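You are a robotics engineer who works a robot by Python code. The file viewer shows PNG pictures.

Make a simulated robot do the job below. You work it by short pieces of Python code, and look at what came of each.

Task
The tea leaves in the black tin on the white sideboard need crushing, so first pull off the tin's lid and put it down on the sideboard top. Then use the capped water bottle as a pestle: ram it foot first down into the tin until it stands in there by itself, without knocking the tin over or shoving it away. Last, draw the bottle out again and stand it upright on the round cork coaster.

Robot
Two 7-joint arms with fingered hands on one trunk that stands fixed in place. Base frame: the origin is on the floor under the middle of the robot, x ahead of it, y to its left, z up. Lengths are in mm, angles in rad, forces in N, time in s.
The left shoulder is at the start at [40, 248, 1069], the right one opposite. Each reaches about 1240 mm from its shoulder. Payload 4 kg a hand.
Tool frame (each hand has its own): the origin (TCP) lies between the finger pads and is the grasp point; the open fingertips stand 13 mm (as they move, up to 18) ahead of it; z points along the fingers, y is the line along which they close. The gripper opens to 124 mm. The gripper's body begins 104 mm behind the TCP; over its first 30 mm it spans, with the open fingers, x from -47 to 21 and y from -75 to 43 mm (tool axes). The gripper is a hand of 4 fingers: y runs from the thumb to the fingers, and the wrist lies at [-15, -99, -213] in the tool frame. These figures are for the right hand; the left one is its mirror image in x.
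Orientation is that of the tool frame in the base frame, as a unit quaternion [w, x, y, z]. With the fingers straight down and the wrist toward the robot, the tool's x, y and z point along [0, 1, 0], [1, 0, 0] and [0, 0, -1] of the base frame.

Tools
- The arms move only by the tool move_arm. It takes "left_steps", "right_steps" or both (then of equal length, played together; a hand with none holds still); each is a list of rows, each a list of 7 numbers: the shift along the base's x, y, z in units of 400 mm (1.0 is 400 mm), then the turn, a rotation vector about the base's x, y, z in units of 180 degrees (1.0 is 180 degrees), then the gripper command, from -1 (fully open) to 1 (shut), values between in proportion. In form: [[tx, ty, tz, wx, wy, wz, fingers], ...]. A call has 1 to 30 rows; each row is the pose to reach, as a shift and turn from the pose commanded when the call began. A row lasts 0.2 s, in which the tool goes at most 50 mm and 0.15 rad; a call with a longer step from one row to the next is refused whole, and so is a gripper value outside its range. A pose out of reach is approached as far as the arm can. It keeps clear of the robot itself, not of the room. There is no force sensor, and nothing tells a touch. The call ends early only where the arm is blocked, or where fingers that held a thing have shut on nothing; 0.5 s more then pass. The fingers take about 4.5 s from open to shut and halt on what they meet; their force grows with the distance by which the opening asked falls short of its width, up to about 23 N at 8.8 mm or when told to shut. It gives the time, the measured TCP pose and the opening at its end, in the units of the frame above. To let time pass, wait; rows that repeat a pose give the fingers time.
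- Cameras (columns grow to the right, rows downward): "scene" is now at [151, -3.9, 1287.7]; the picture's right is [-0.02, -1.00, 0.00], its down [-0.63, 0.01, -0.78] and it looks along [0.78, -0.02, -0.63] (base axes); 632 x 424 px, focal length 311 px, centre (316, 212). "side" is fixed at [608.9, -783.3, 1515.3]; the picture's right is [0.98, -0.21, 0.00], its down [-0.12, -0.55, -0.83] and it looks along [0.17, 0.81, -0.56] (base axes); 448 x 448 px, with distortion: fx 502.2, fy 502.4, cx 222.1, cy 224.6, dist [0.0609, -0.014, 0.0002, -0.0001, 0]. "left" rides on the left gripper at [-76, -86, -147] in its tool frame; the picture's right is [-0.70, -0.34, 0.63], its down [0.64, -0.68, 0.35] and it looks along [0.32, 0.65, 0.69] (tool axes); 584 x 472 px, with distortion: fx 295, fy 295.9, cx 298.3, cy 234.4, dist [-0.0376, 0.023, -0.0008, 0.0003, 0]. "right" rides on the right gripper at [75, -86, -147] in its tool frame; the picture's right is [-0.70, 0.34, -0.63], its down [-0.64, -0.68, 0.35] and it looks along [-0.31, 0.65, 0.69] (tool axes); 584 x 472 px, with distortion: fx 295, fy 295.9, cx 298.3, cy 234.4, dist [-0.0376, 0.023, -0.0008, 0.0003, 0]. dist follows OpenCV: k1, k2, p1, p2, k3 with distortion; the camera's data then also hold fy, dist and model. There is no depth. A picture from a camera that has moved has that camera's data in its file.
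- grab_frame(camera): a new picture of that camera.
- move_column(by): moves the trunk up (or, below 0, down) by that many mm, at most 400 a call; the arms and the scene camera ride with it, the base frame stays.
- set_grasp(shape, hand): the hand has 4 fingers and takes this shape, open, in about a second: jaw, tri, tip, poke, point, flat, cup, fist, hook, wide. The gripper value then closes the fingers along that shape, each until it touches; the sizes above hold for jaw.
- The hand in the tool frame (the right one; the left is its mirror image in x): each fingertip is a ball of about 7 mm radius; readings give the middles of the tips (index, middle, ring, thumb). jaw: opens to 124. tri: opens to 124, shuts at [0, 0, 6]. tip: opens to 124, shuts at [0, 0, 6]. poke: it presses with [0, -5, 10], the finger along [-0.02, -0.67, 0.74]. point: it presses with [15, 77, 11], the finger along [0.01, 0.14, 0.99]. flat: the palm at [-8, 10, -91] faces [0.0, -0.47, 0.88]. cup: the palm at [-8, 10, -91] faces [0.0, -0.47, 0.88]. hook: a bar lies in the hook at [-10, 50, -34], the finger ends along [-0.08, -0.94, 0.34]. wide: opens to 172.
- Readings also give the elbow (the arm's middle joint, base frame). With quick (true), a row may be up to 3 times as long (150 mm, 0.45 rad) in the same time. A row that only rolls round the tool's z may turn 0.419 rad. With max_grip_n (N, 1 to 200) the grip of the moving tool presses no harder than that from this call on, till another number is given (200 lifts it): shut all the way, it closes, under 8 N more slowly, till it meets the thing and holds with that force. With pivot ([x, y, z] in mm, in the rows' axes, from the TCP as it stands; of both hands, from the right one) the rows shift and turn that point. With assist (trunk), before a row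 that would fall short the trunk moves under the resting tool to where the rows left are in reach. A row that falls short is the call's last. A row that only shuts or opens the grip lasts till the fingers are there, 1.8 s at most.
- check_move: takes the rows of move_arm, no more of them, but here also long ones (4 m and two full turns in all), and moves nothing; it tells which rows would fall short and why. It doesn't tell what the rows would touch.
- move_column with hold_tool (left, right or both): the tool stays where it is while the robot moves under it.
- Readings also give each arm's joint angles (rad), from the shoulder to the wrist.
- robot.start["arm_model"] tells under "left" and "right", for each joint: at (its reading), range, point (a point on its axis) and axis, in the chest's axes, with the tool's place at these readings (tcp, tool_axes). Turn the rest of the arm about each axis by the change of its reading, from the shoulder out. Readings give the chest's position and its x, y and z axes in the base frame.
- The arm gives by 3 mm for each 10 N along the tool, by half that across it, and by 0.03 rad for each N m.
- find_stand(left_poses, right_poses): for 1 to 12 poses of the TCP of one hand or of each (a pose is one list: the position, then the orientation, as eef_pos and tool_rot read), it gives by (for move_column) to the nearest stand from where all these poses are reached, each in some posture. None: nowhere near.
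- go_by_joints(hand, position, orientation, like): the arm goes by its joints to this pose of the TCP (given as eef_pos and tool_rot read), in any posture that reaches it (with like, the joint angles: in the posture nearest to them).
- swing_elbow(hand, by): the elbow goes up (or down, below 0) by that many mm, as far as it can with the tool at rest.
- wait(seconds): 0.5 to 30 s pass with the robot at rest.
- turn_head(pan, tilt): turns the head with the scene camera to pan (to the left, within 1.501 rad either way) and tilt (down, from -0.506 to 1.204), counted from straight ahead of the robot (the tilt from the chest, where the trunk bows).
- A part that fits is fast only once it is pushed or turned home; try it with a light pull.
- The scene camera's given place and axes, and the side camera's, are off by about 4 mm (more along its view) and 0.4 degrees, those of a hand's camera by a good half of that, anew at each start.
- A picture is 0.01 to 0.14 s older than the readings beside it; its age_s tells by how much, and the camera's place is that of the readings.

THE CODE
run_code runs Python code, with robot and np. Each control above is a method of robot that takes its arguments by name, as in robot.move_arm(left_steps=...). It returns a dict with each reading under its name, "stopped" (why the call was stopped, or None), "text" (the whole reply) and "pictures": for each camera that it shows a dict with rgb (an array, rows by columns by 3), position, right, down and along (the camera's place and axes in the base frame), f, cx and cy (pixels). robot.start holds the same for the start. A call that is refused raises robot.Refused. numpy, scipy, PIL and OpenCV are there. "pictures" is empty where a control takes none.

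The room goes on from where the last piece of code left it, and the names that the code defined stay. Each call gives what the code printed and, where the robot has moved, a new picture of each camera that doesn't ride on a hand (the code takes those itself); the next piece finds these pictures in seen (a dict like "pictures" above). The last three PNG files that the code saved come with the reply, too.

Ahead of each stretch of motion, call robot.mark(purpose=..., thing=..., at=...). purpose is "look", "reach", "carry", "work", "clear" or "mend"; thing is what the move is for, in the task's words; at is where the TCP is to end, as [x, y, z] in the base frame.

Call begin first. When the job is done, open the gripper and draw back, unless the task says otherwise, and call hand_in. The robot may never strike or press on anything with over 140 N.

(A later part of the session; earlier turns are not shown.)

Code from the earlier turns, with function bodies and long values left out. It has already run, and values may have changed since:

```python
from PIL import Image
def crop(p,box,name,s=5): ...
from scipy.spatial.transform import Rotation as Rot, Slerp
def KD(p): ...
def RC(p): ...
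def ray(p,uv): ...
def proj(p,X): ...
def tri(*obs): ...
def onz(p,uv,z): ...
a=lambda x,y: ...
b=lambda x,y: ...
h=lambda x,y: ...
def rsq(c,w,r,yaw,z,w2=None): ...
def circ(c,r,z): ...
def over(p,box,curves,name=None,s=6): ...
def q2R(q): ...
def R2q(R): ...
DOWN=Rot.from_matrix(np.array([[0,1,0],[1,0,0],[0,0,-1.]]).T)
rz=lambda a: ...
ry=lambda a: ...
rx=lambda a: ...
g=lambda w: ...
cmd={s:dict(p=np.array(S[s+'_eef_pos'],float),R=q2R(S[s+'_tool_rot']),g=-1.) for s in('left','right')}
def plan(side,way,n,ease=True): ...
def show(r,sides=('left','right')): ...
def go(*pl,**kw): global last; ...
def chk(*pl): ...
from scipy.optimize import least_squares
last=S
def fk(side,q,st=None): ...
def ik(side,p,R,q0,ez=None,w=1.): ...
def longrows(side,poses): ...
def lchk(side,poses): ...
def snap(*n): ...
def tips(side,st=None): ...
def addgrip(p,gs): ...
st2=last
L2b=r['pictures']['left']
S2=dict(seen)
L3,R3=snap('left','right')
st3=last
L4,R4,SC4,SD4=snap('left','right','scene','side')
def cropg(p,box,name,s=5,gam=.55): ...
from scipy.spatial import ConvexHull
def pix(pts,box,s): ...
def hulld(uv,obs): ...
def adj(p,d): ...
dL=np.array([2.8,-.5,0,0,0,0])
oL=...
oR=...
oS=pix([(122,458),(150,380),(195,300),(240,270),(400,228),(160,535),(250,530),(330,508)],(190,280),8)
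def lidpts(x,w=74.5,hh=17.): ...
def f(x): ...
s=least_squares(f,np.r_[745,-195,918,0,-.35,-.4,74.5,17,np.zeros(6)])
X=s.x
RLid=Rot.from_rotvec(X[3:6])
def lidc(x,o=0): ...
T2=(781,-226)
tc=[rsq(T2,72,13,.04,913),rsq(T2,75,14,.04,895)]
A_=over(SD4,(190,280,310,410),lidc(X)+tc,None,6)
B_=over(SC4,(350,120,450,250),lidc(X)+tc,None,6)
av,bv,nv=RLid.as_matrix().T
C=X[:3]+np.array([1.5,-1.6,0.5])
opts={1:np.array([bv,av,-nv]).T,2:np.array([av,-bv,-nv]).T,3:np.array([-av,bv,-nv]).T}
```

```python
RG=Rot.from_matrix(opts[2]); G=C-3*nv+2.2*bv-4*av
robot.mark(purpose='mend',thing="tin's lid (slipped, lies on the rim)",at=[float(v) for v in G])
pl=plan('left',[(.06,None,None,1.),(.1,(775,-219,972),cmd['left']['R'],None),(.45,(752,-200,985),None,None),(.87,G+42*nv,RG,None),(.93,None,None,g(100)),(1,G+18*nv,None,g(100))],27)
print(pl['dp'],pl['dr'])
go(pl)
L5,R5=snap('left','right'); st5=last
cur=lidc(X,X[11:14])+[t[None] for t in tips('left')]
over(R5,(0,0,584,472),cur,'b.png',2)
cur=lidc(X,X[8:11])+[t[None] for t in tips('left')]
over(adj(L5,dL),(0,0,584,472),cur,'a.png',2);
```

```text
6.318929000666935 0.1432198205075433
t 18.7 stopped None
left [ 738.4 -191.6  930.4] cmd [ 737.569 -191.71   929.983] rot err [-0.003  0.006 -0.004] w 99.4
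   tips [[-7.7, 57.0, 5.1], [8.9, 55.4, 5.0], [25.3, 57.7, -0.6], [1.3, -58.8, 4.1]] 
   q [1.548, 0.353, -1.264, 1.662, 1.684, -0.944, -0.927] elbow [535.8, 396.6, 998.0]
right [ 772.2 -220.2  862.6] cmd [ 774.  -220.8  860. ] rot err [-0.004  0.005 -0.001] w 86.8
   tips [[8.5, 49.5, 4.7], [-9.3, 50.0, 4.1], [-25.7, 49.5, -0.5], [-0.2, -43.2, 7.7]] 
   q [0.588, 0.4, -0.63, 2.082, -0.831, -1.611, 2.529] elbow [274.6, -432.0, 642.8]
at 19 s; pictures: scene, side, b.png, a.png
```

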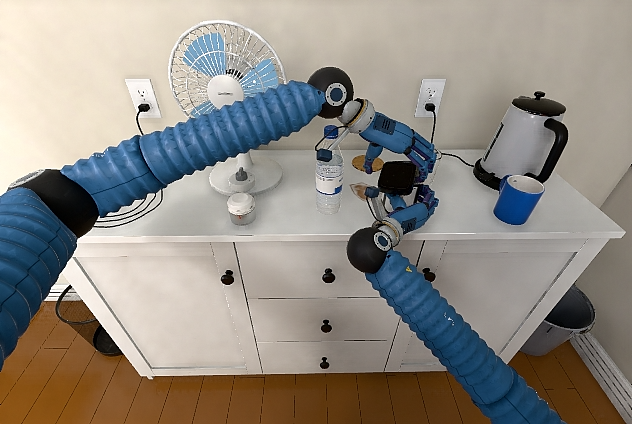

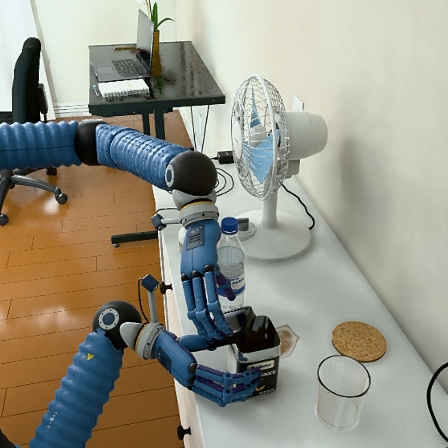

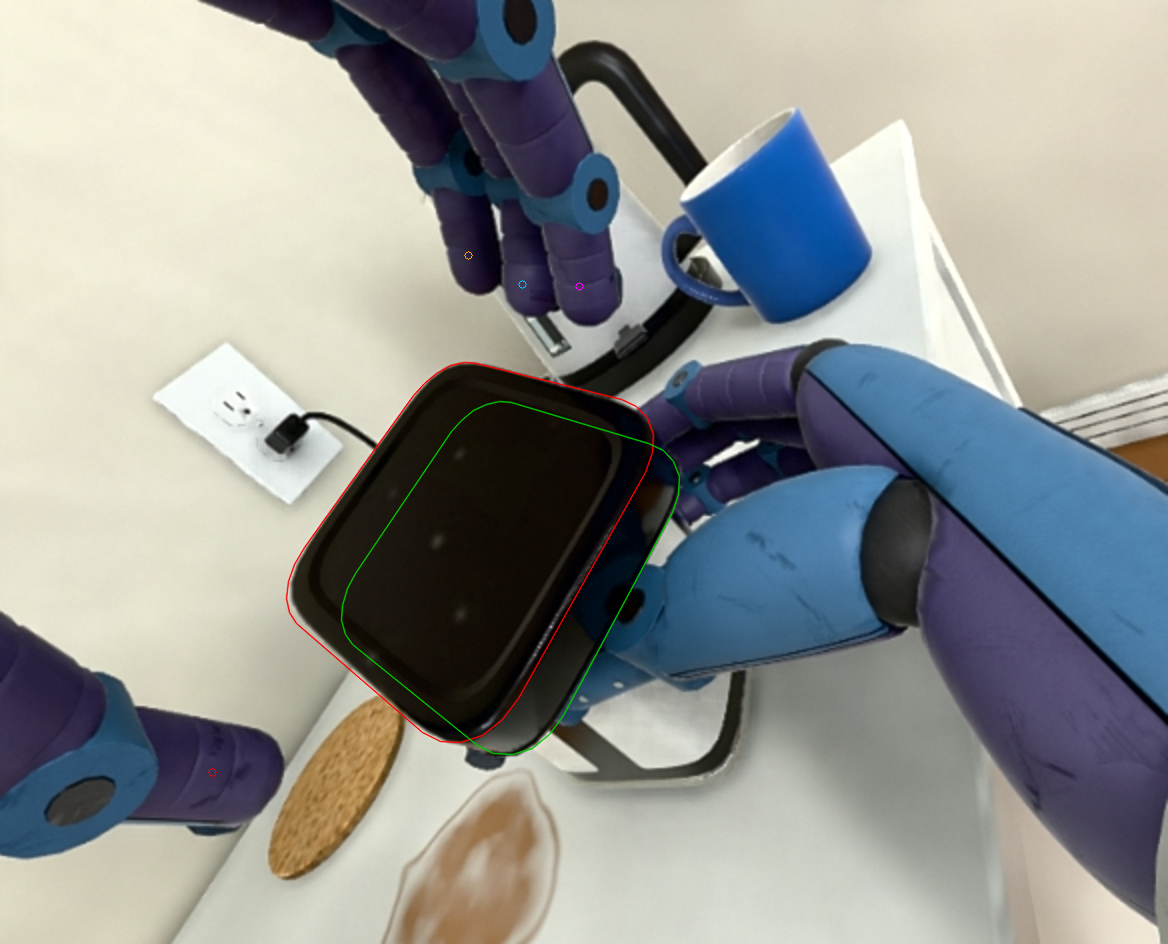

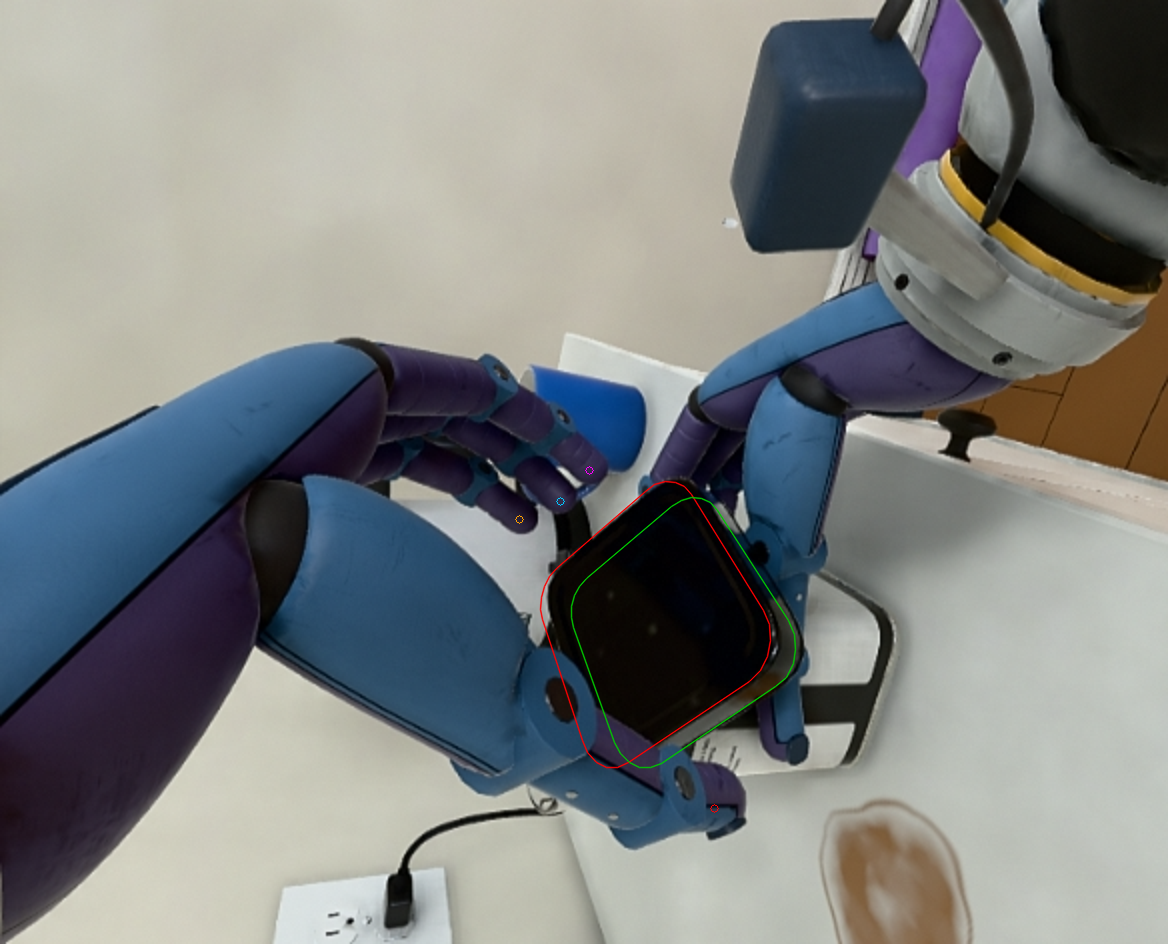

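```python
G=G-1.5*av-.5*nv
pl=plan('left',[(1,G,None,g(90))],4)
go(addgrip(pl,[1,1]),max_grip_n=7)
L6,R6=snap('left','right'); st6=last
cur=lidc(X,X[11:14])+[t[None] for t in tips('left')]
over(R6,(0,0,584,472),cur,'b.png',2)
cropg(L6,(230,190,470,430),'a.png',4)
```

```text
t 21.3 stopped None
left [ 743.5 -196.3  914.4] cmd [ 743.058 -197.1    913.091] rot err [-0.001  0.004 -0.002] w 79.9
   tips [[-8.1, 44.3, 5.7], [9.4, 44.5, 4.4], [25.1, 44.1, 0.2], [-0.2, -51.1, 4.1]] 
   q [1.543, 0.344, -1.285, 1.644, 1.684, -0.925, -0.942] elbow [536.9, 389.1, 992.0]
right [ 772.2 -220.3  862.5] cmd [ 774.  -220.8  860. ] rot err [-0.003  0.003  0.   ] w 86.8
   tips [[8.5, 49.5, 4.7], [-9.3, 50.0, 4.1], [-25.7, 49.5, -0.5], [-0.2, -43.2, 7.7]] 
   q [0.59, 0.4, -0.63, 2.082, -0.831, -1.611, 2.527] elbow [276.9, -429.5, 643.4]
at 21 s; pictures: scene, side, b.png, a.png
```

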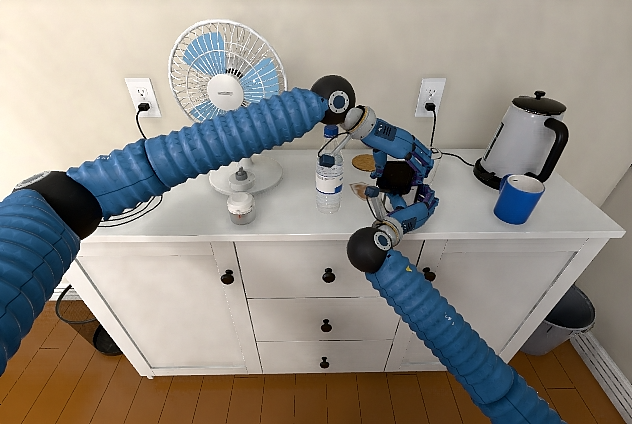

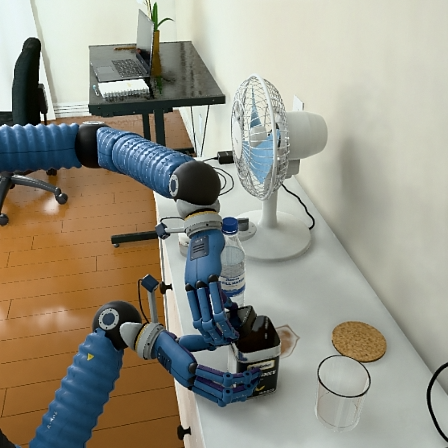

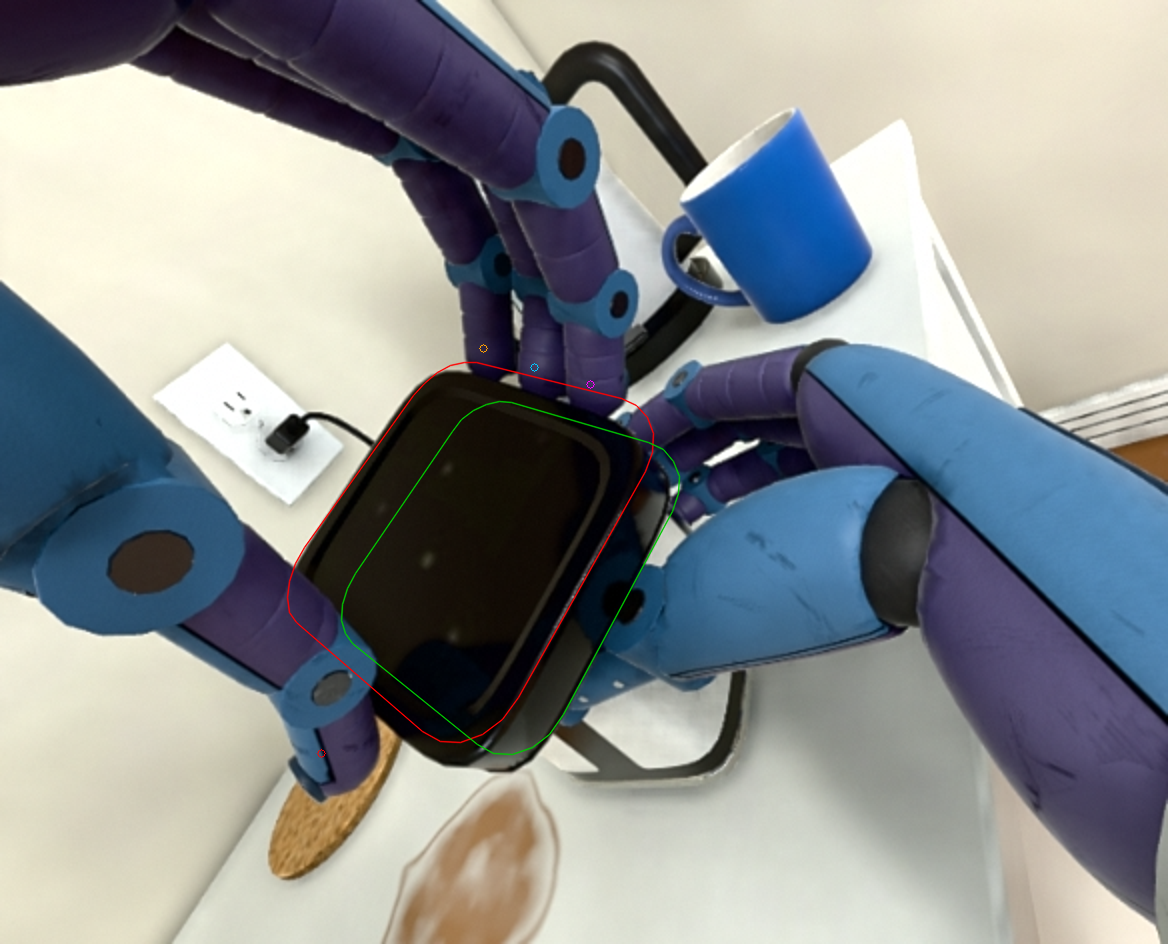

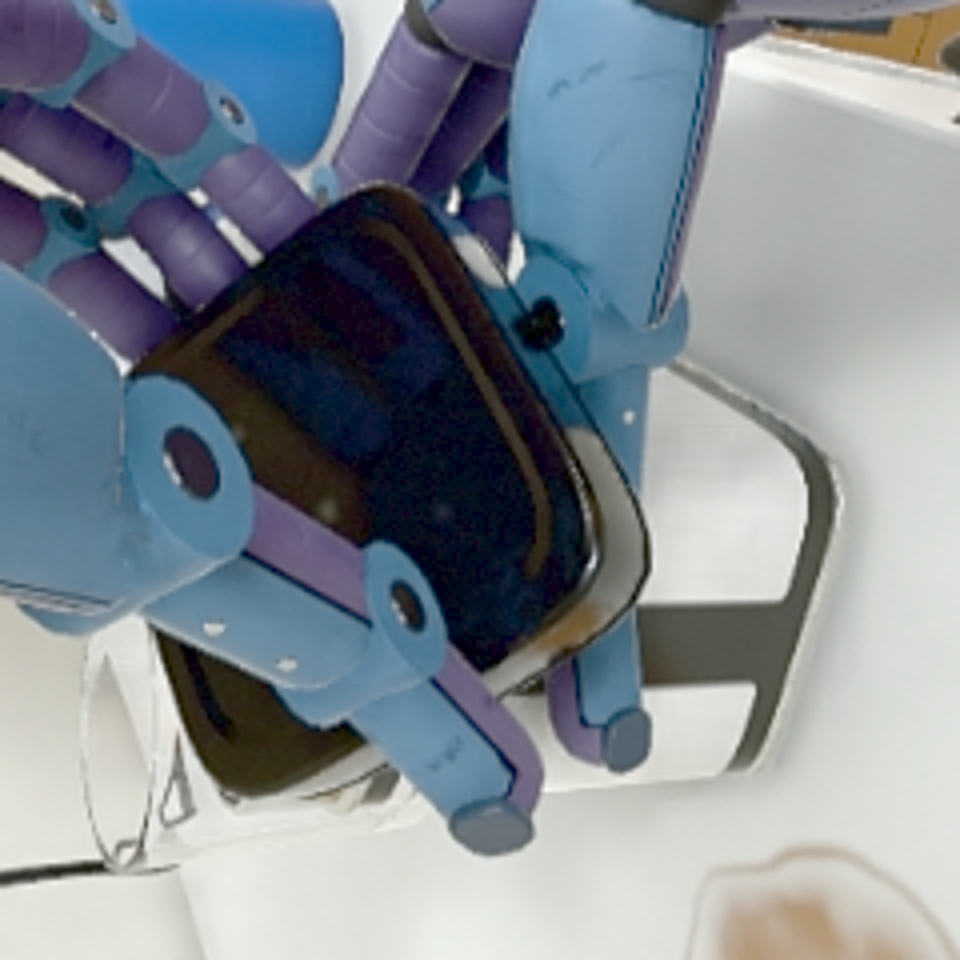

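```python
pl=plan('left',[(1,G+12*nv,None,None)],3)
go(pl)
L7,R7=snap('left','right'); st7=last
cur=lidc(X,X[11:14])+[t[None] for t in tips('left')]
over(R7,(0,0,584,472),cur,'b.png',2)
cropg(L7,(230,190,470,430),'a.png',4)
```

```text
!!! t: 22.5
left_eef_pos: [738.5, -193.3, 923.5]
left_tool_rot: [0.124, 0.949, -0.194, 0.214]
left_grip_width: 64.7
left_shape: jaw
left_fingertips: [[-7.6, 33.5, 5.0], [9.0, 35.7, 4.2], [24.7, 37.2, -0.5], [0.2, -44.8, 4.4]]
left_joint angles: [1.55, 0.351, -1.276, 1.658, 1.686, -0.934, -0.93]
left_elbow: [534.6, 394.7, 994.0]
right_eef_pos: [772.2, -220.2, 862.6]
right_tool_rot: [0.011, 0.74, -0.01, 0.673]
right_grip_width: 86.8
right_shape: jaw
right_fingertips: [[8.5, 49.5, 4.7], [-9.3, 50.0, 4.1], [-25.7, 50.6, 0.3], [-1.2, -44.2, 7.7]]
right_joint angles: [0.59, 0.398, -0.63, 2.082, -0.831, -1.613, 2.527]
right_elbow: [276.9, -429.5, 643.4]
left joints allow a turn about the tool's z of: [2.443, -2.618]
trunk travel left (down, up): [-231.0, 246.0]
chest position: [5.8, -1.1, 1072.2]
chest axes: [[0.9885, 0.0001, -0.1511], [0.0, 1.0, 0.0007], [0.1511, -0.0007, 0.9885]]
head pan, tilt: [-0.024, 0.527]
stopped in row 3 (left hand): the held thing left the tool; the commanded pose is now the measured one
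t 22.5 stopped stopped in row 3 (left hand): the held thing left the tool; the commanded pose is now the measured one
left [ 738.5 -193.3  923.5] cmd [ 738.688 -193.3    923.601] rot err [-0.001  0.005 -0.004] w 64.7
   tips [[-7.6, 33.5, 5.0], [9.0, 35.7, 4.2], [24.7, 37.2, -0.5], [0.2, -44.8, 4.4]] 
   q [1.55, 0.351, -1.276, 1.658, 1.686, -0.934, -0.93] elbow [534.6, 394.7, 994.0]
right [ 772.2 -220.2  862.6] cmd [ 774.  -220.8  860. ] rot err [-0.003  0.005  0.   ] w 86.8
   tips [[8.5, 49.5, 4.7], [-9.3, 50.0, 4.1], [-25.7, 50.6, 0.3], [-1.2, -44.2, 7.7]] 
   q [0.59, 0.398, -0.63, 2.082, -0.831, -1.613, 2.527] elbow [276.9, -429.5, 643.4]
at 23 s; pictures: scene, side, b.png, a.png
```

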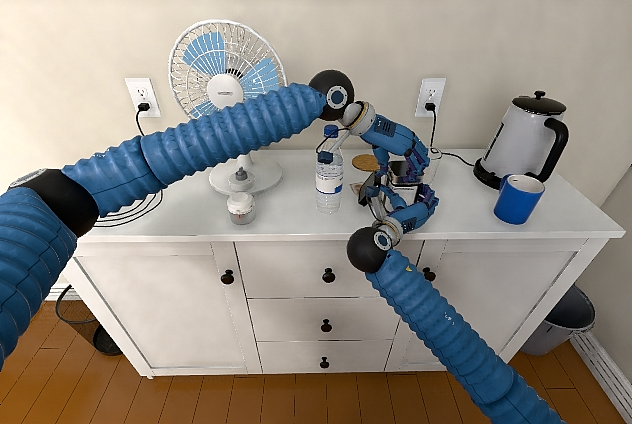

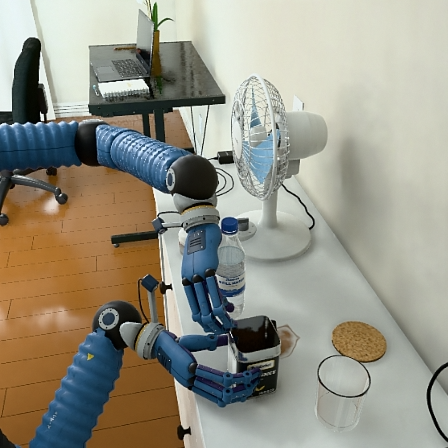

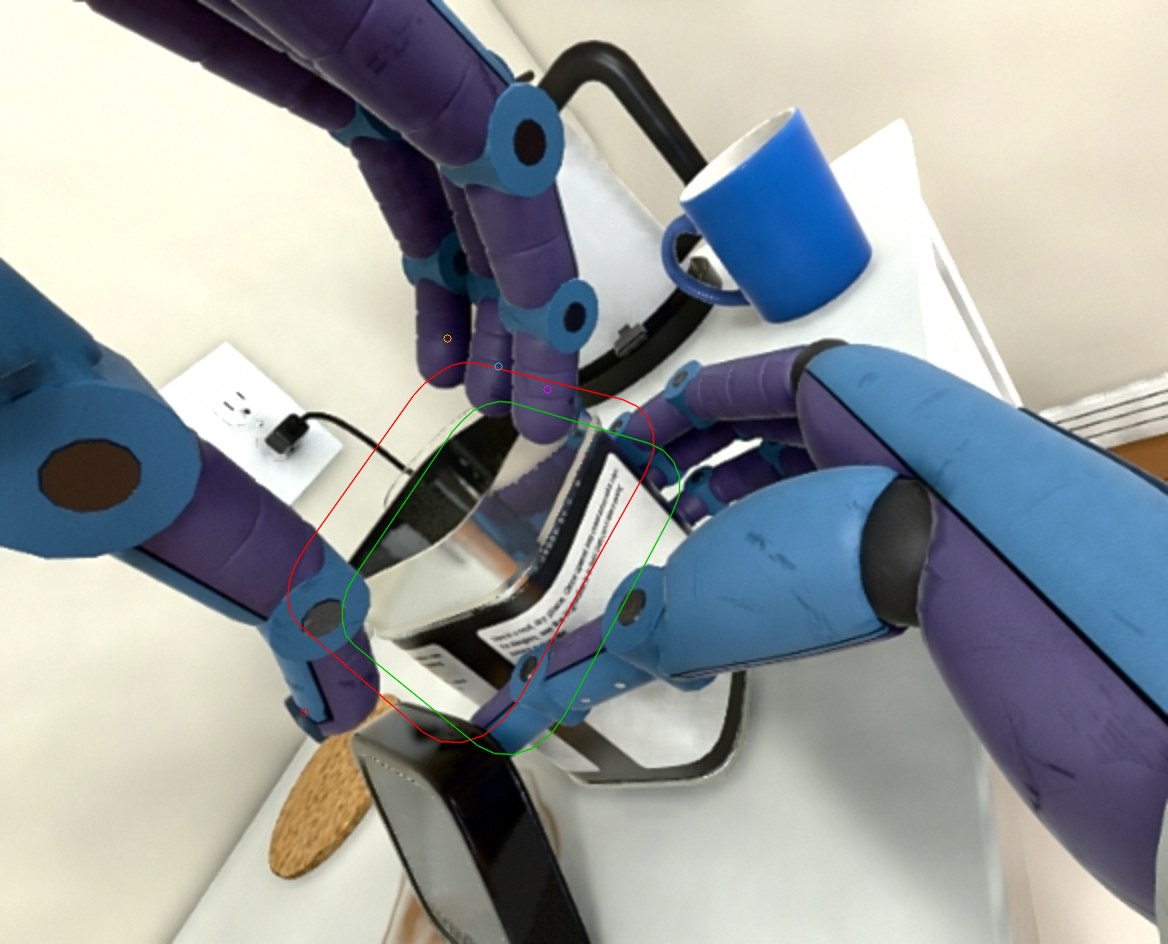

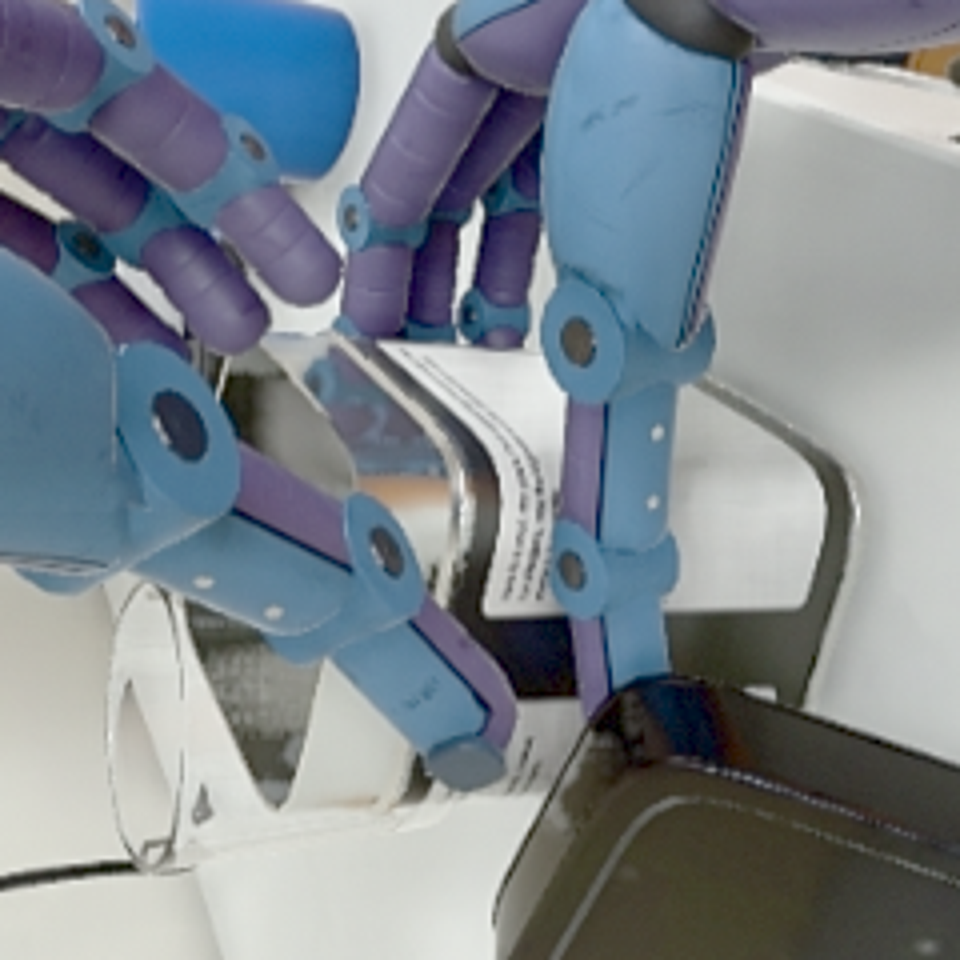

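```python
cmd['left']=dict(p=np.array(st7['left_eef_pos'],float),R=q2R(st7['left_tool_rot']),g=1.)
L8,R8,SC8,SD8=snap('left','right','scene','side')
cropg(L8,(0,0,584,472),'a.png',2,.7);cropg(R8,(0,0,584,472),'b.png',2,.7)
A_=over(SD8,(180,250,310,410),[],None,5);B_=over(SC8,(300,100,440,260),[],None,5);Image.fromarray(np.hstack([A_,B_])).save('c.png')
```

```text
at 24 s; pictures: a.png, b.png, c.png
```

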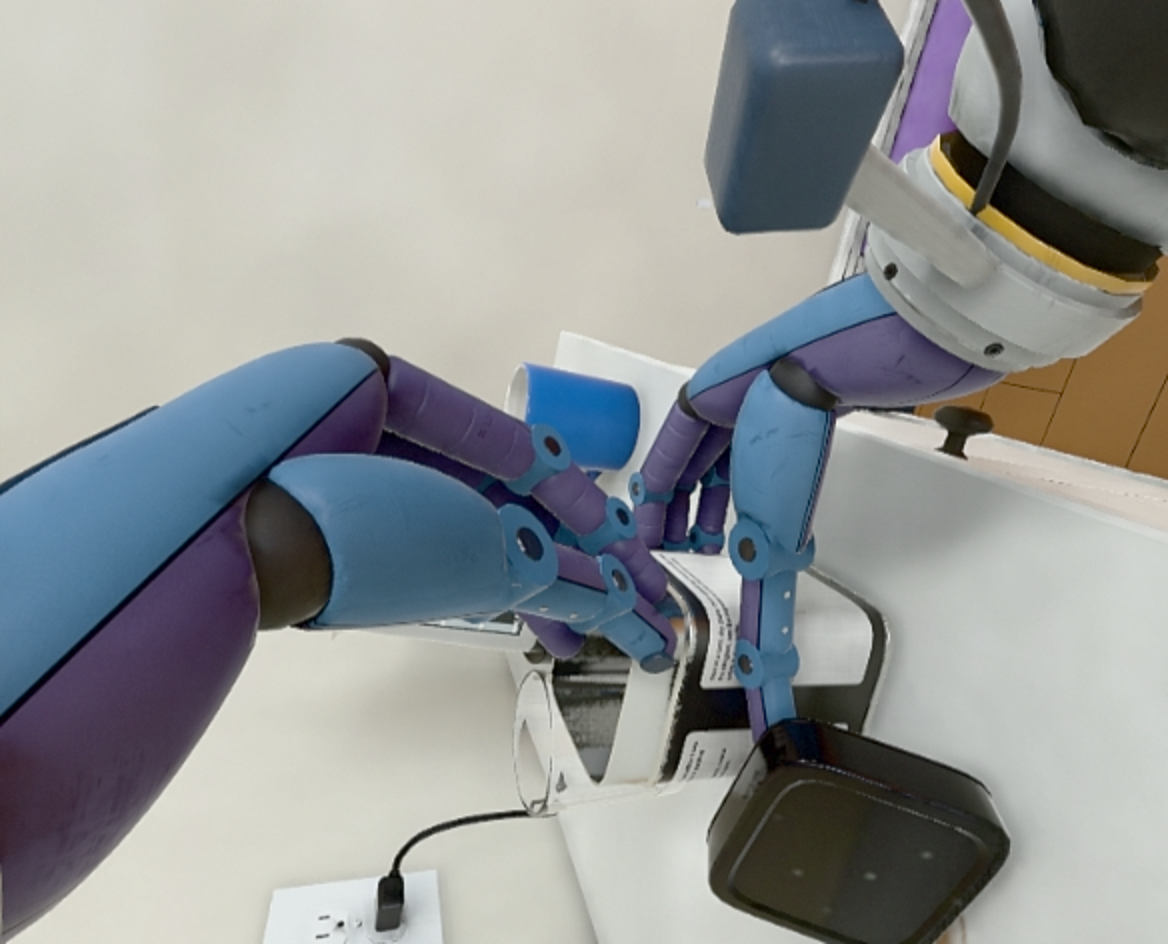

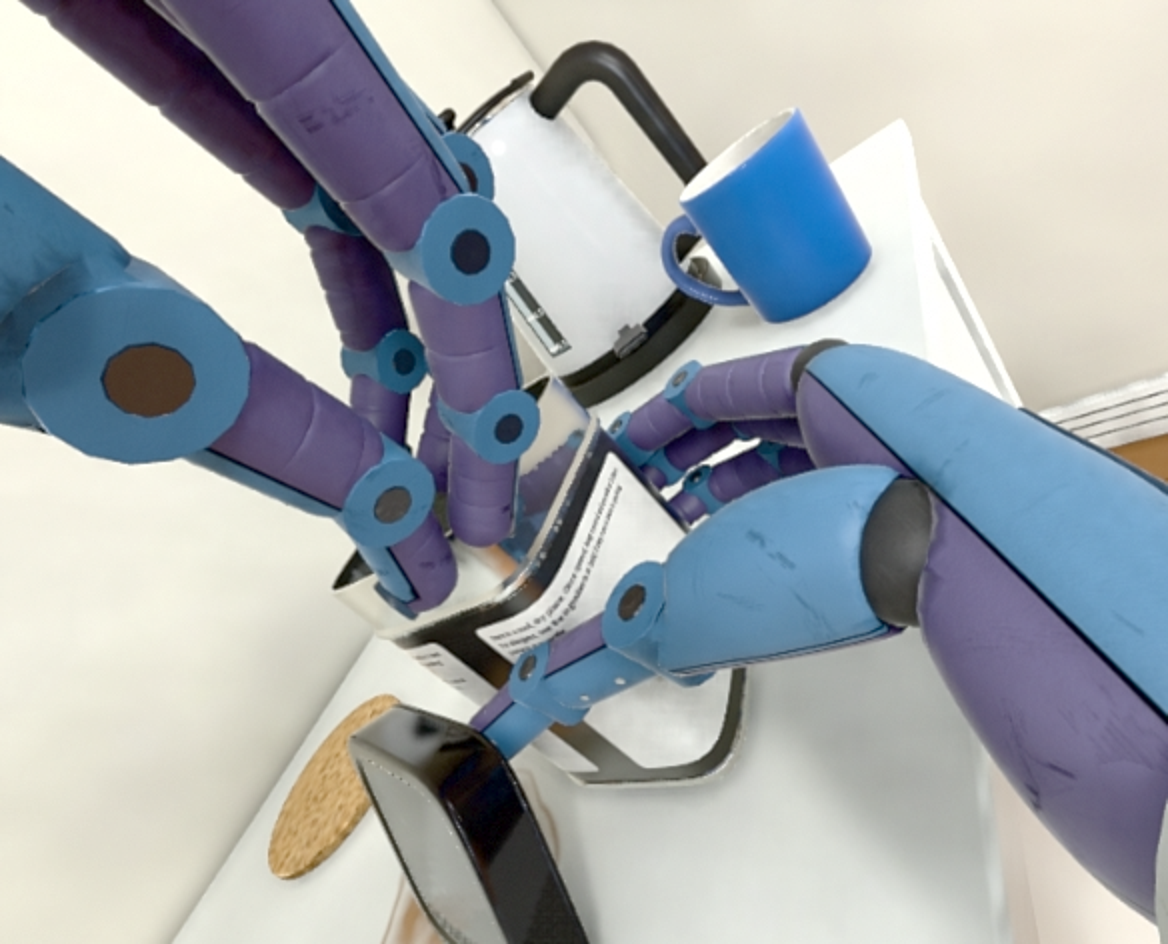

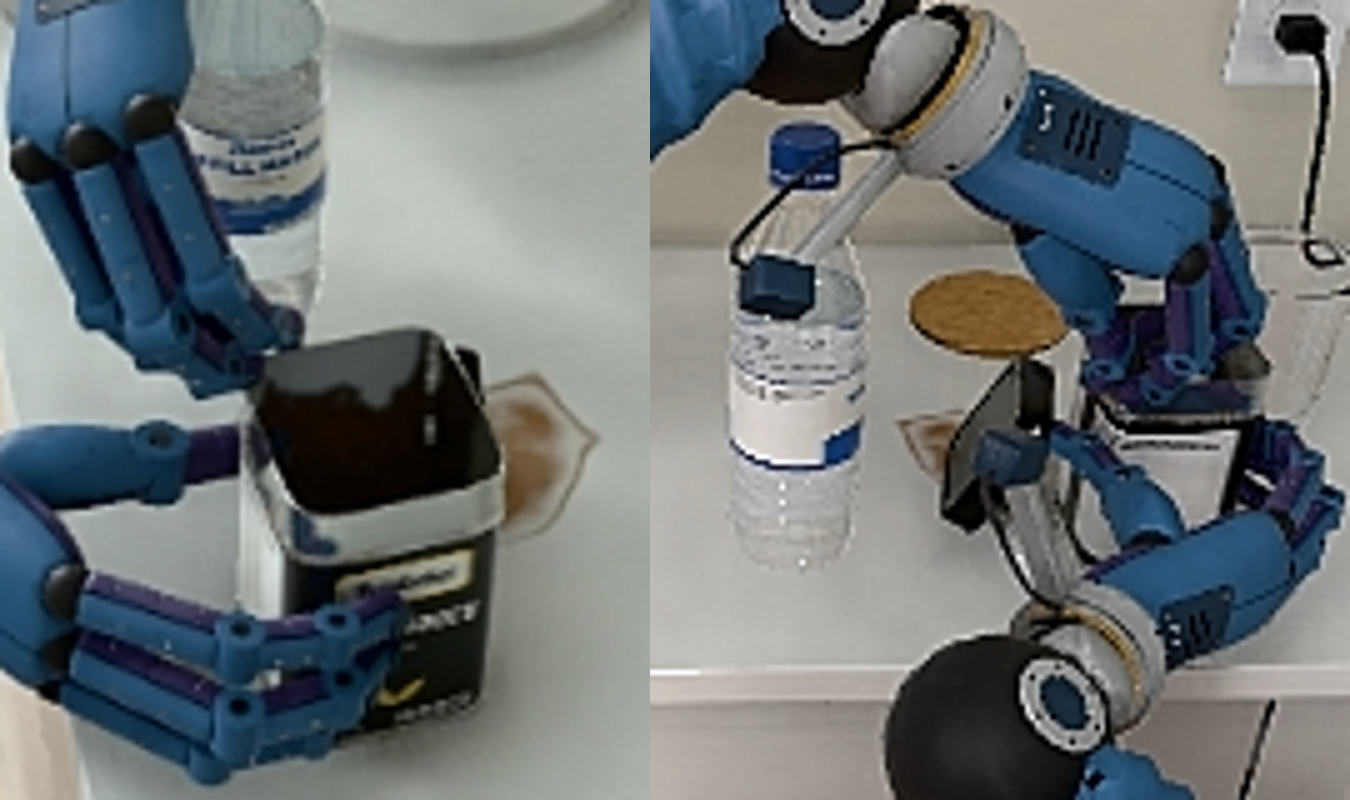

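```python
oL=pix([(708,838),(735,790),(765,735),(785,719),(820,720),(900,748),(965,774),(992,798),(1010,845),(1000,872),(965,910),(940,938),(810,938),(760,921),(722,903),(709,880)],(0,0),2)
oR=pix([(348,742),(375,720),(400,704),(435,713),(475,726),(505,758),(545,840),(590,938),(440,936),(415,895),(385,828),(362,775)],(0,0),2)
oC=pix([(1022-650,357),(985-650,400),(950-650,455),(942-650,505),(960-650,527),(1053-650,378),(1052-650,415)],(300,100),5)
def f(x):
    P=lidpts(x,74.6,17.5)
    return np.r_[hulld(proj(adj(L8,dL),P+x[6:9]),oL),hulld(proj(R8,P+x[9:12]),oR),hulld(proj(SC8,P),oC),x[6:9]/2,(x[9:12]-[-.5,-1,-3])/2]
res=[]
for sp in np.linspace(0,1.5,6):
    s=least_squares(f,np.r_[785,-135,845,(rx(-1.)*rz(sp)).as_rotvec(),np.zeros(6)]);res.append((s.cost,s.x))
res.sort(key=lambda t:t[0]);print([round(r[0],1) for r in res]);Y=res[0][1];print(Y);RLid=Rot.from_rotvec(Y[3:6]);print(RLid.as_matrix())
P=lidpts(Y,74.6,17.5);print('lowest',P[np.argsort(P[:,2])[:3]],'highest',P[P[:,2].argmax()],P.min(0),P.max(0))
X2=np.r_[Y[:6],74.6,17.5]
for n,v in dict(pa=(37,0),ma=(-37,0),pb=(0,37),mb=(0,-37)).items(): print(n,RLid.apply([*v,0])+Y[:3],RLid.apply([*v,-17])+Y[:3])
print('right thumb in lid frame',RLid.inv().apply(tips('right')[3]-Y[:3]-Y[9:12]))
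over(adj(L8,dL),(292,236,584,472),lidc(X2,Y[6:9]),'a.png',4);over(R8,(100,250,400,472),lidc(X2,Y[9:12]),'b.png',4)
# thumb joints in tool frame (from own camera, on plane of the joint's side face)
def intool(p,st,side,uv,x):
    o,d=ray(p,uv);R=q2R(st[side+'_tool_rot']);o=R.inv().apply(o-np.array(st[side+'_eef_pos']));d=R.inv().apply(d);return o+d*(x-o[0])/d[0]
def totool(st,side,P): return q2R(st[side+'_tool_rot']).inv().apply(P-np.array(st[side+'_eef_pos']))
for n,u1,u2 in [('DIP',(408,604),(332,688)),('MCP',(192,462),(151,563)),('iDIP',(232,110),(620,302)),('nail',(492,825),(307,778))]:
    Pp,e=tri((adj(L6,dL),pix([u1],(230,190),4)[0]),(R6,h(*u2)));print(n,totool(st6,'left',Pp),e)
for n,u1,u2 in [('DIP',(418,641),(420,495)),('MCP',(197,501),(460,373)),('iDIP',(224,96),(830,469))]:
    Pp,e=tri((adj(L2b,dL),pix([u1],(230,190),4)[0]),(S2['side'],pix([u2],(170,260),7)[0]+[.5,1.5]));print(n,totool(st2,'left',Pp),e)
```

```text
[np.float64(8.8), np.float64(8.8), np.float64(8.8), np.float64(8.8), np.float64(8.8), np.float64(8.8)]
[ 803.629 -147.546  845.285   -0.759    0.913    1.23    -0.019   -0.133    1.935    1.173   -1.301   -2.227]
[[ 0.086 -0.983  0.165]
 [ 0.443  0.186  0.877]
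 [-0.892 -0.002  0.451]]
lowest [[ 781.048 -142.023  804.054]
 [ 781.048 -142.023  804.054]
 [ 826.833 -150.698  804.15 ]] highest [ 823.122 -169.466  878.075] [ 762.091 -184.261  804.054] [ 842.079 -126.655  878.075]
pa [ 806.806 -131.148  812.269] [ 803.997 -146.055  804.595]
ma [ 800.453 -163.943  878.301] [ 797.645 -178.85   870.627]
pb [ 767.276 -140.658  845.209] [ 764.468 -155.565  837.535]
mb [ 839.983 -154.433  845.361] [ 837.174 -169.34   837.687]
right thumb in lid frame [-29.794  18.194 -20.054]
DIP [-11.711 -34.243 -15.314] [1.1, 1.1]
MCP [-15.833 -24.828 -54.427] [1.2, 1.2]
iDIP [-17.086  56.492 -11.268] [0.9, 0.9]
nail [  0.656 -55.821   4.066] [0.9, 0.9]
DIP [ -9.897 -37.943 -17.25 ] [0.1, 0.1]
MCP [-16.992 -30.816 -60.493] [0.1, 0.1]
iDIP [-18.584  56.059 -17.402] [0.1, 0.1]
at 24 s; pictures: a.png, b.png
```

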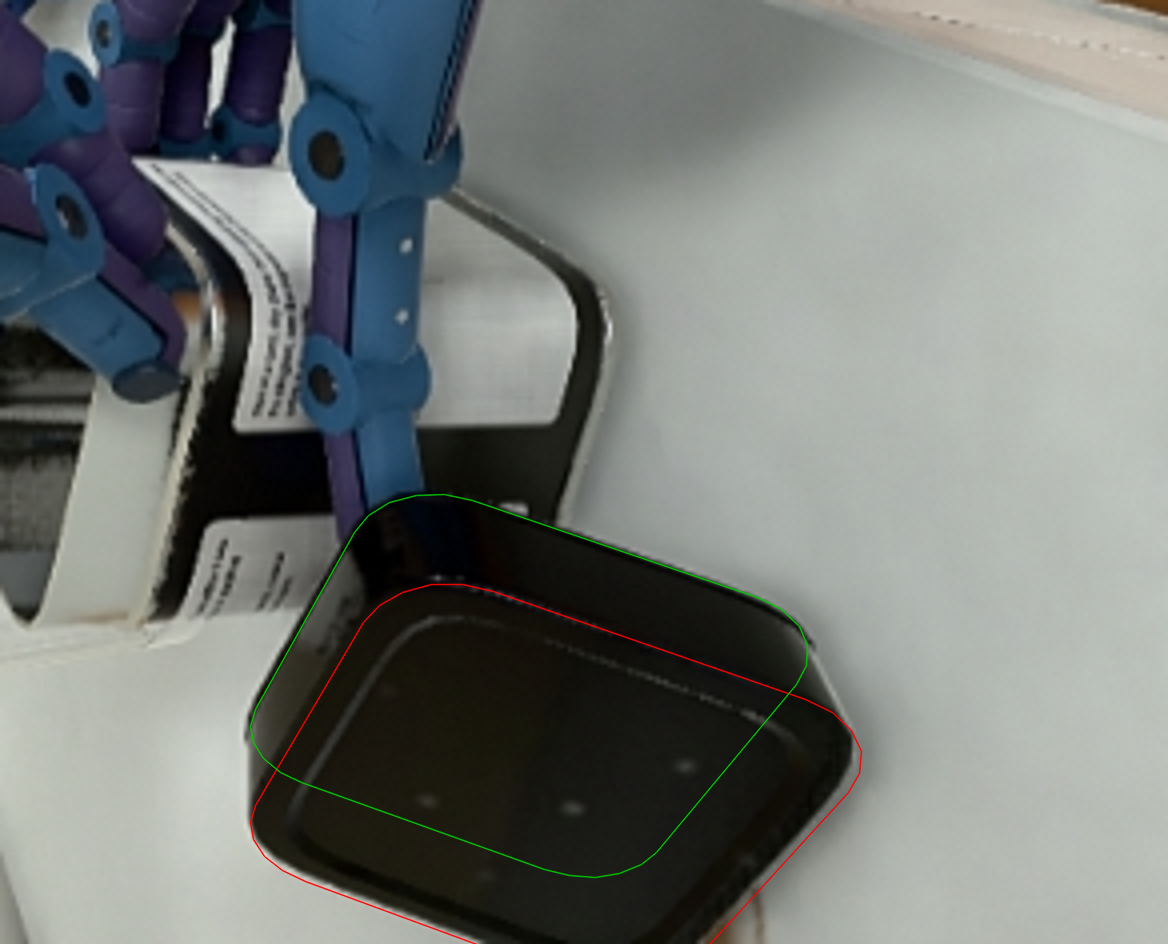

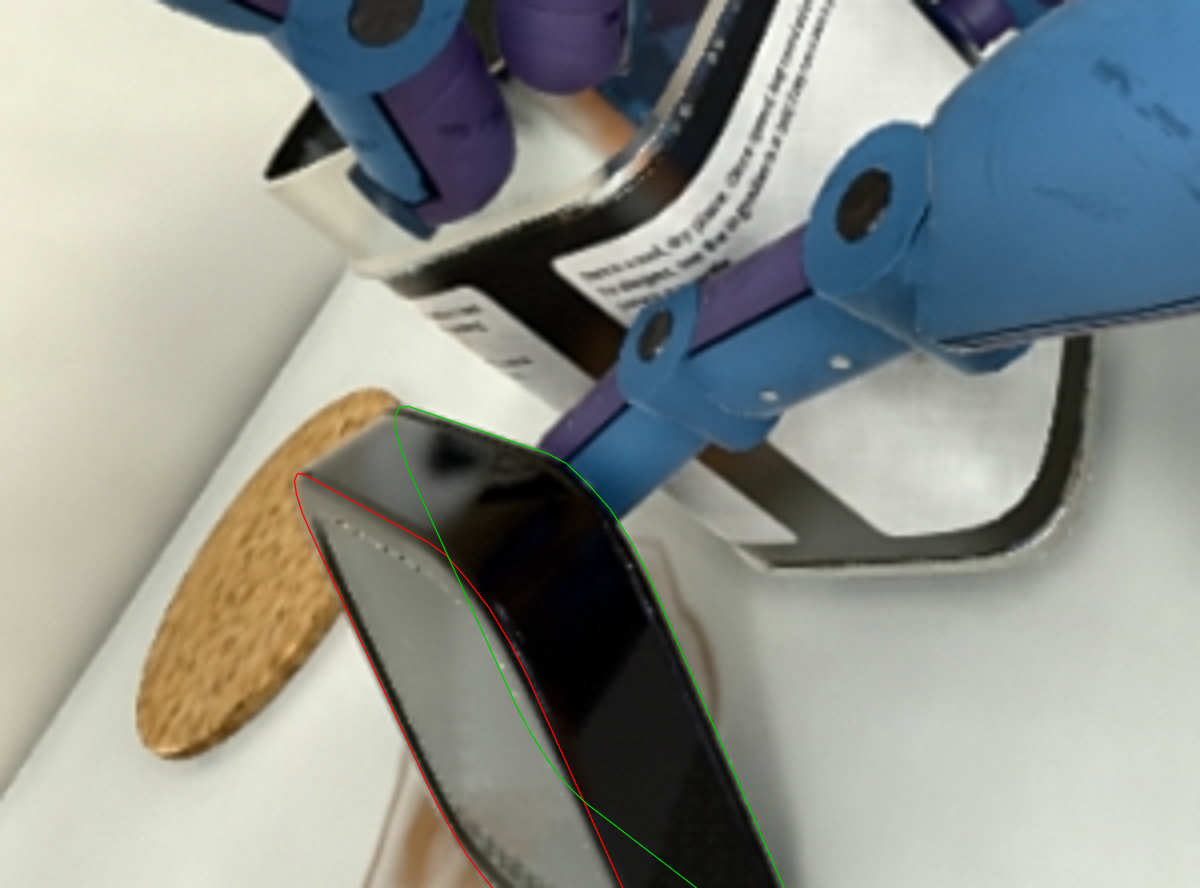

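```python
def seg(p,q,r0,r1,n=6): return [(*(np.array(p)*(1-t)+np.array(q)*t),r0*(1-t)+r1*t) for t in np.linspace(0,1,n)]
def handmodel(w):
    d=(w-90)/2; M={}
    M['thumb']=seg((0,-52-d,5),(-1,-40-.85*d,-15),7,10)+seg((-1,-40-.85*d,-15),(-5,-30-.5*d,-56),9,13)+seg((-5,-30-.5*d,-56),(-5,-25,-105),15,19)
    M['fing']=[]
    for x,x2,z in((-8,-10,5),(9,11,5),(25,32,0)):
        M['fing']+=seg((x,52+d,z),(x2,74+.7*d,-38),7,10)+seg((x2,74+.7*d,-38),(x2,42,-80),10,12)
    M['palm']=sum([seg((x,40,-82),(x,-35,-145),17,17) for x in(-4,13,30)],[])
    M['flange']=[(15,-48,-160,38)];M['wrist']=[(15,-99,-213,46)];M['cam']=[(-80,-94,-155,18)]+seg((-80,-94,-155),(-20,-55,-155),8,8)
    return {k:np.array(v) for k,v in M.items()}
prof=np.array([(803,30),(930,32),(945,28),(985,14),(992,17),(1016,16)])
def dbottle(P,B):
    zz=np.linspace(803,1016,72);rr=np.interp(zz,*prof.T);rad=np.linalg.norm(P[:,:2]-B,axis=1)
    return np.sqrt(np.maximum(rad[:,None]-rr,0)**2+(P[:,2:3]-zz)**2).min(1)
def dtin(P):
    q=np.maximum(np.abs(P[:,:2]-np.array(T2))-23,0);return np.hypot(np.maximum(np.linalg.norm(q,axis=1)-14,0),np.maximum(P[:,2]-913,0))
RT=np.array(seg((778,-175,862),(756,-186,865),8,10)+seg((756,-186,865),(670,-192,876),10,19))
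def dsph(P,Q): return (np.linalg.norm(P[:,None]-Q[None,:,:3],axis=2)-Q[:,3]).min(1)
OB=dict(bottle=lambda P:dbottle(P,np.array([779,-51])),tin=dtin,rthumb=lambda P:dsph(P,RT),rcam=lambda P:dsph(P,np.array([[629,-122,955,19.]])),table=lambda P:P[:,2]-803)
def clear(p,R,w,OB=OB):
    out={}
    for o,fn in OB.items():
        out[o]=min((round(float((fn(R.apply(v[:,:3])+p)-v[:,3]).min())),k) for k,v in handmodel(w).items())
    return out
def pclear(pl,OB=OB):
    c=cmd[pl['side']];best={}
    for i,r in enumerate(pl['rows']):
        o=clear(c['p']+np.array(r[:3])*400,Rot.from_rotvec(np.array(r[3:6])*np.pi)*c['R'],(1-r[6])*62,OB)
        for k,v in o.items(): best[k]=min(best.get(k,(1e9,)),(*v,i))
    return best
D=np.radians
def ori(yaw,roll,pitch): return rz(D(yaw))*rx(D(roll))*ry(-D(pitch))*DOWN   # roll>0: hand leans right; pitch>0: wrist toward robot
O=np.array([804,-146,804.]);uu=np.array([.185,.983,0]);cc=np.array([.983,-.186,0])
G2=O-12*uu+[0,0,38]-4*cc; RG2=ori(-10.7,-4,9)
print(G2,RG2.apply([15,-99,-213])+G2)
for p,R,w in [(G2+[0,0,60],RG2,108),(G2,RG2,108),((802,-122,845),ori(-3,12,9),86),((802,-135,836),ori(-2,7,8),86),((802,-137,823),ori(-2,5,7),86),((802,-137,823),ori(-2,5,7),105)]: print(p,clear(np.array(p),R,w))
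pl=plan('left',[(.07,None,None,1.),(.1,(735,-190,955),cmd['left']['R'],None),(.45,(765,-172,985),None,None),(.85,G2+[-2,0,110],RG2,None),(.95,None,None,g(108)),(1,G2+[0,0,55],None,g(108))],27)
chk(pl);print(pclear(pl))
```

```text
[ 797.848 -157.052  842.   ] [ 674.328 -104.649 1035.37 ]
[ 797.848 -157.052  902.   ] {'bottle': (30, 'palm'), 'tin': (31, 'thumb'), 'rthumb': (26, 'thumb'), 'rcam': (83, 'flange'), 'table': (78, 'thumb')}
[ 797.848 -157.052  842.   ] {'bottle': (21, 'palm'), 'tin': (20, 'fing'), 'rthumb': (15, 'thumb'), 'rcam': (29, 'wrist'), 'table': (18, 'thumb')}
(802, -122, 845) {'bottle': (22, 'palm'), 'tin': (31, 'thumb'), 'rthumb': (30, 'thumb'), 'rcam': (30, 'wrist'), 'table': (23, 'thumb')}
(802, -135, 836) {'bottle': (24, 'palm'), 'tin': (23, 'thumb'), 'rthumb': (18, 'thumb'), 'rcam': (27, 'wrist'), 'table': (14, 'thumb')}
(802, -137, 823) {'bottle': (19, 'palm'), 'tin': (22, 'thumb'), 'rthumb': (11, 'thumb'), 'rcam': (20, 'wrist'), 'table': (2, 'thumb')}
(802, -137, 823) {'bottle': (19, 'palm'), 'tin': (22, 'thumb'), 'rthumb': (13, 'thumb'), 'rcam': (20, 'wrist'), 'table': (1, 'thumb')}
left dp 9.901938980884184 dr 0.13391634910087755
every row is in reach
left fingertips at the last pose, as now bent (base frame): [[799.0, -166.0, 893.0], [809.0, -151.0, 893.0], [806.0, -133.0, 896.0], [787.0, -156.0, 888.0]]
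{'bottle': (29, 'palm', 26), 'tin': (7, 'thumb', 0), 'rthumb': (24, 'thumb', 26), 'rcam': (60, 'thumb', 0), 'table': (73, 'thumb', 26)}
at 24 s; pictures: scene, side
```

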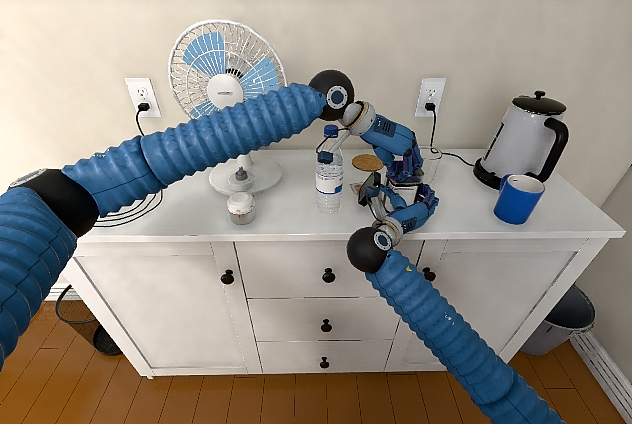

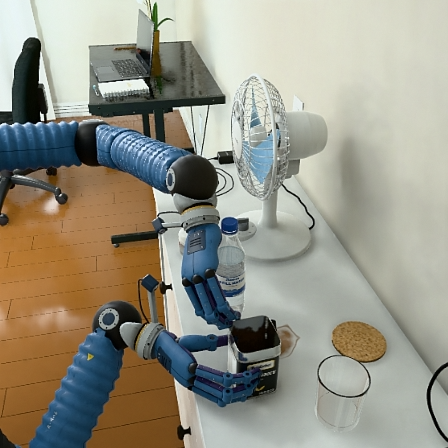

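```python
G2=O-12*uu+[0,0,38]-6.5*cc
robot.mark(purpose='mend',thing="tin's lid (leans on edge beside the tin)",at=[float(v) for v in G2])
pl=plan('left',[(.07,None,None,1.),(.1,(735,-190,955),cmd['left']['R'],None),(.45,(765,-172,985),None,None),(.85,G2+[-2,0,100],RG2,None),(.93,None,None,g(108)),(1,G2+[0,0,48],None,g(108))],26)
go(pl)
L9,R9=snap('left','right'); st9=last
over(R9,(0,0,584,472),lidc(X2,Y[9:12])+[t[None] for t in tips('left')]+[t[None]-[0,0,48] for t in tips('left')],'b.png',2)
over(adj(L9,dL),(0,0,584,472),lidc(X2,Y[6:9])+tc+[t[None]-[0,0,48] for t in tips('left')],'a.png',2);
```

```text
t 30.0 stopped None
left [ 794.8 -156.4  889.4] cmd [ 795.39  -156.587  890.   ] rot err [0.005 0.002 0.002] w 107.0
   tips [[-8.1, 61.4, 5.3], [9.0, 61.4, 5.3], [25.7, 62.4, 1.0], [1.6, -61.9, 4.1]] 
   q [1.583, 0.276, -1.37, 1.693, 0.728, -1.4, 1.234] elbow [547.0, 356.3, 1009.3]
right [ 772.2 -220.3  862.7] cmd [ 774.  -220.8  860. ] rot err [-0.003  0.006  0.   ] w 86.4
   tips [[8.5, 49.5, 4.7], [-9.3, 50.0, 4.1], [-25.4, 49.9, 0.2], [-0.3, -40.8, 7.7]] 
   q [0.59, 0.398, -0.63, 2.082, -0.831, -1.611, 2.527] elbow [275.5, -430.1, 640.4]
at 30 s; pictures: scene, side, b.png, a.png
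```

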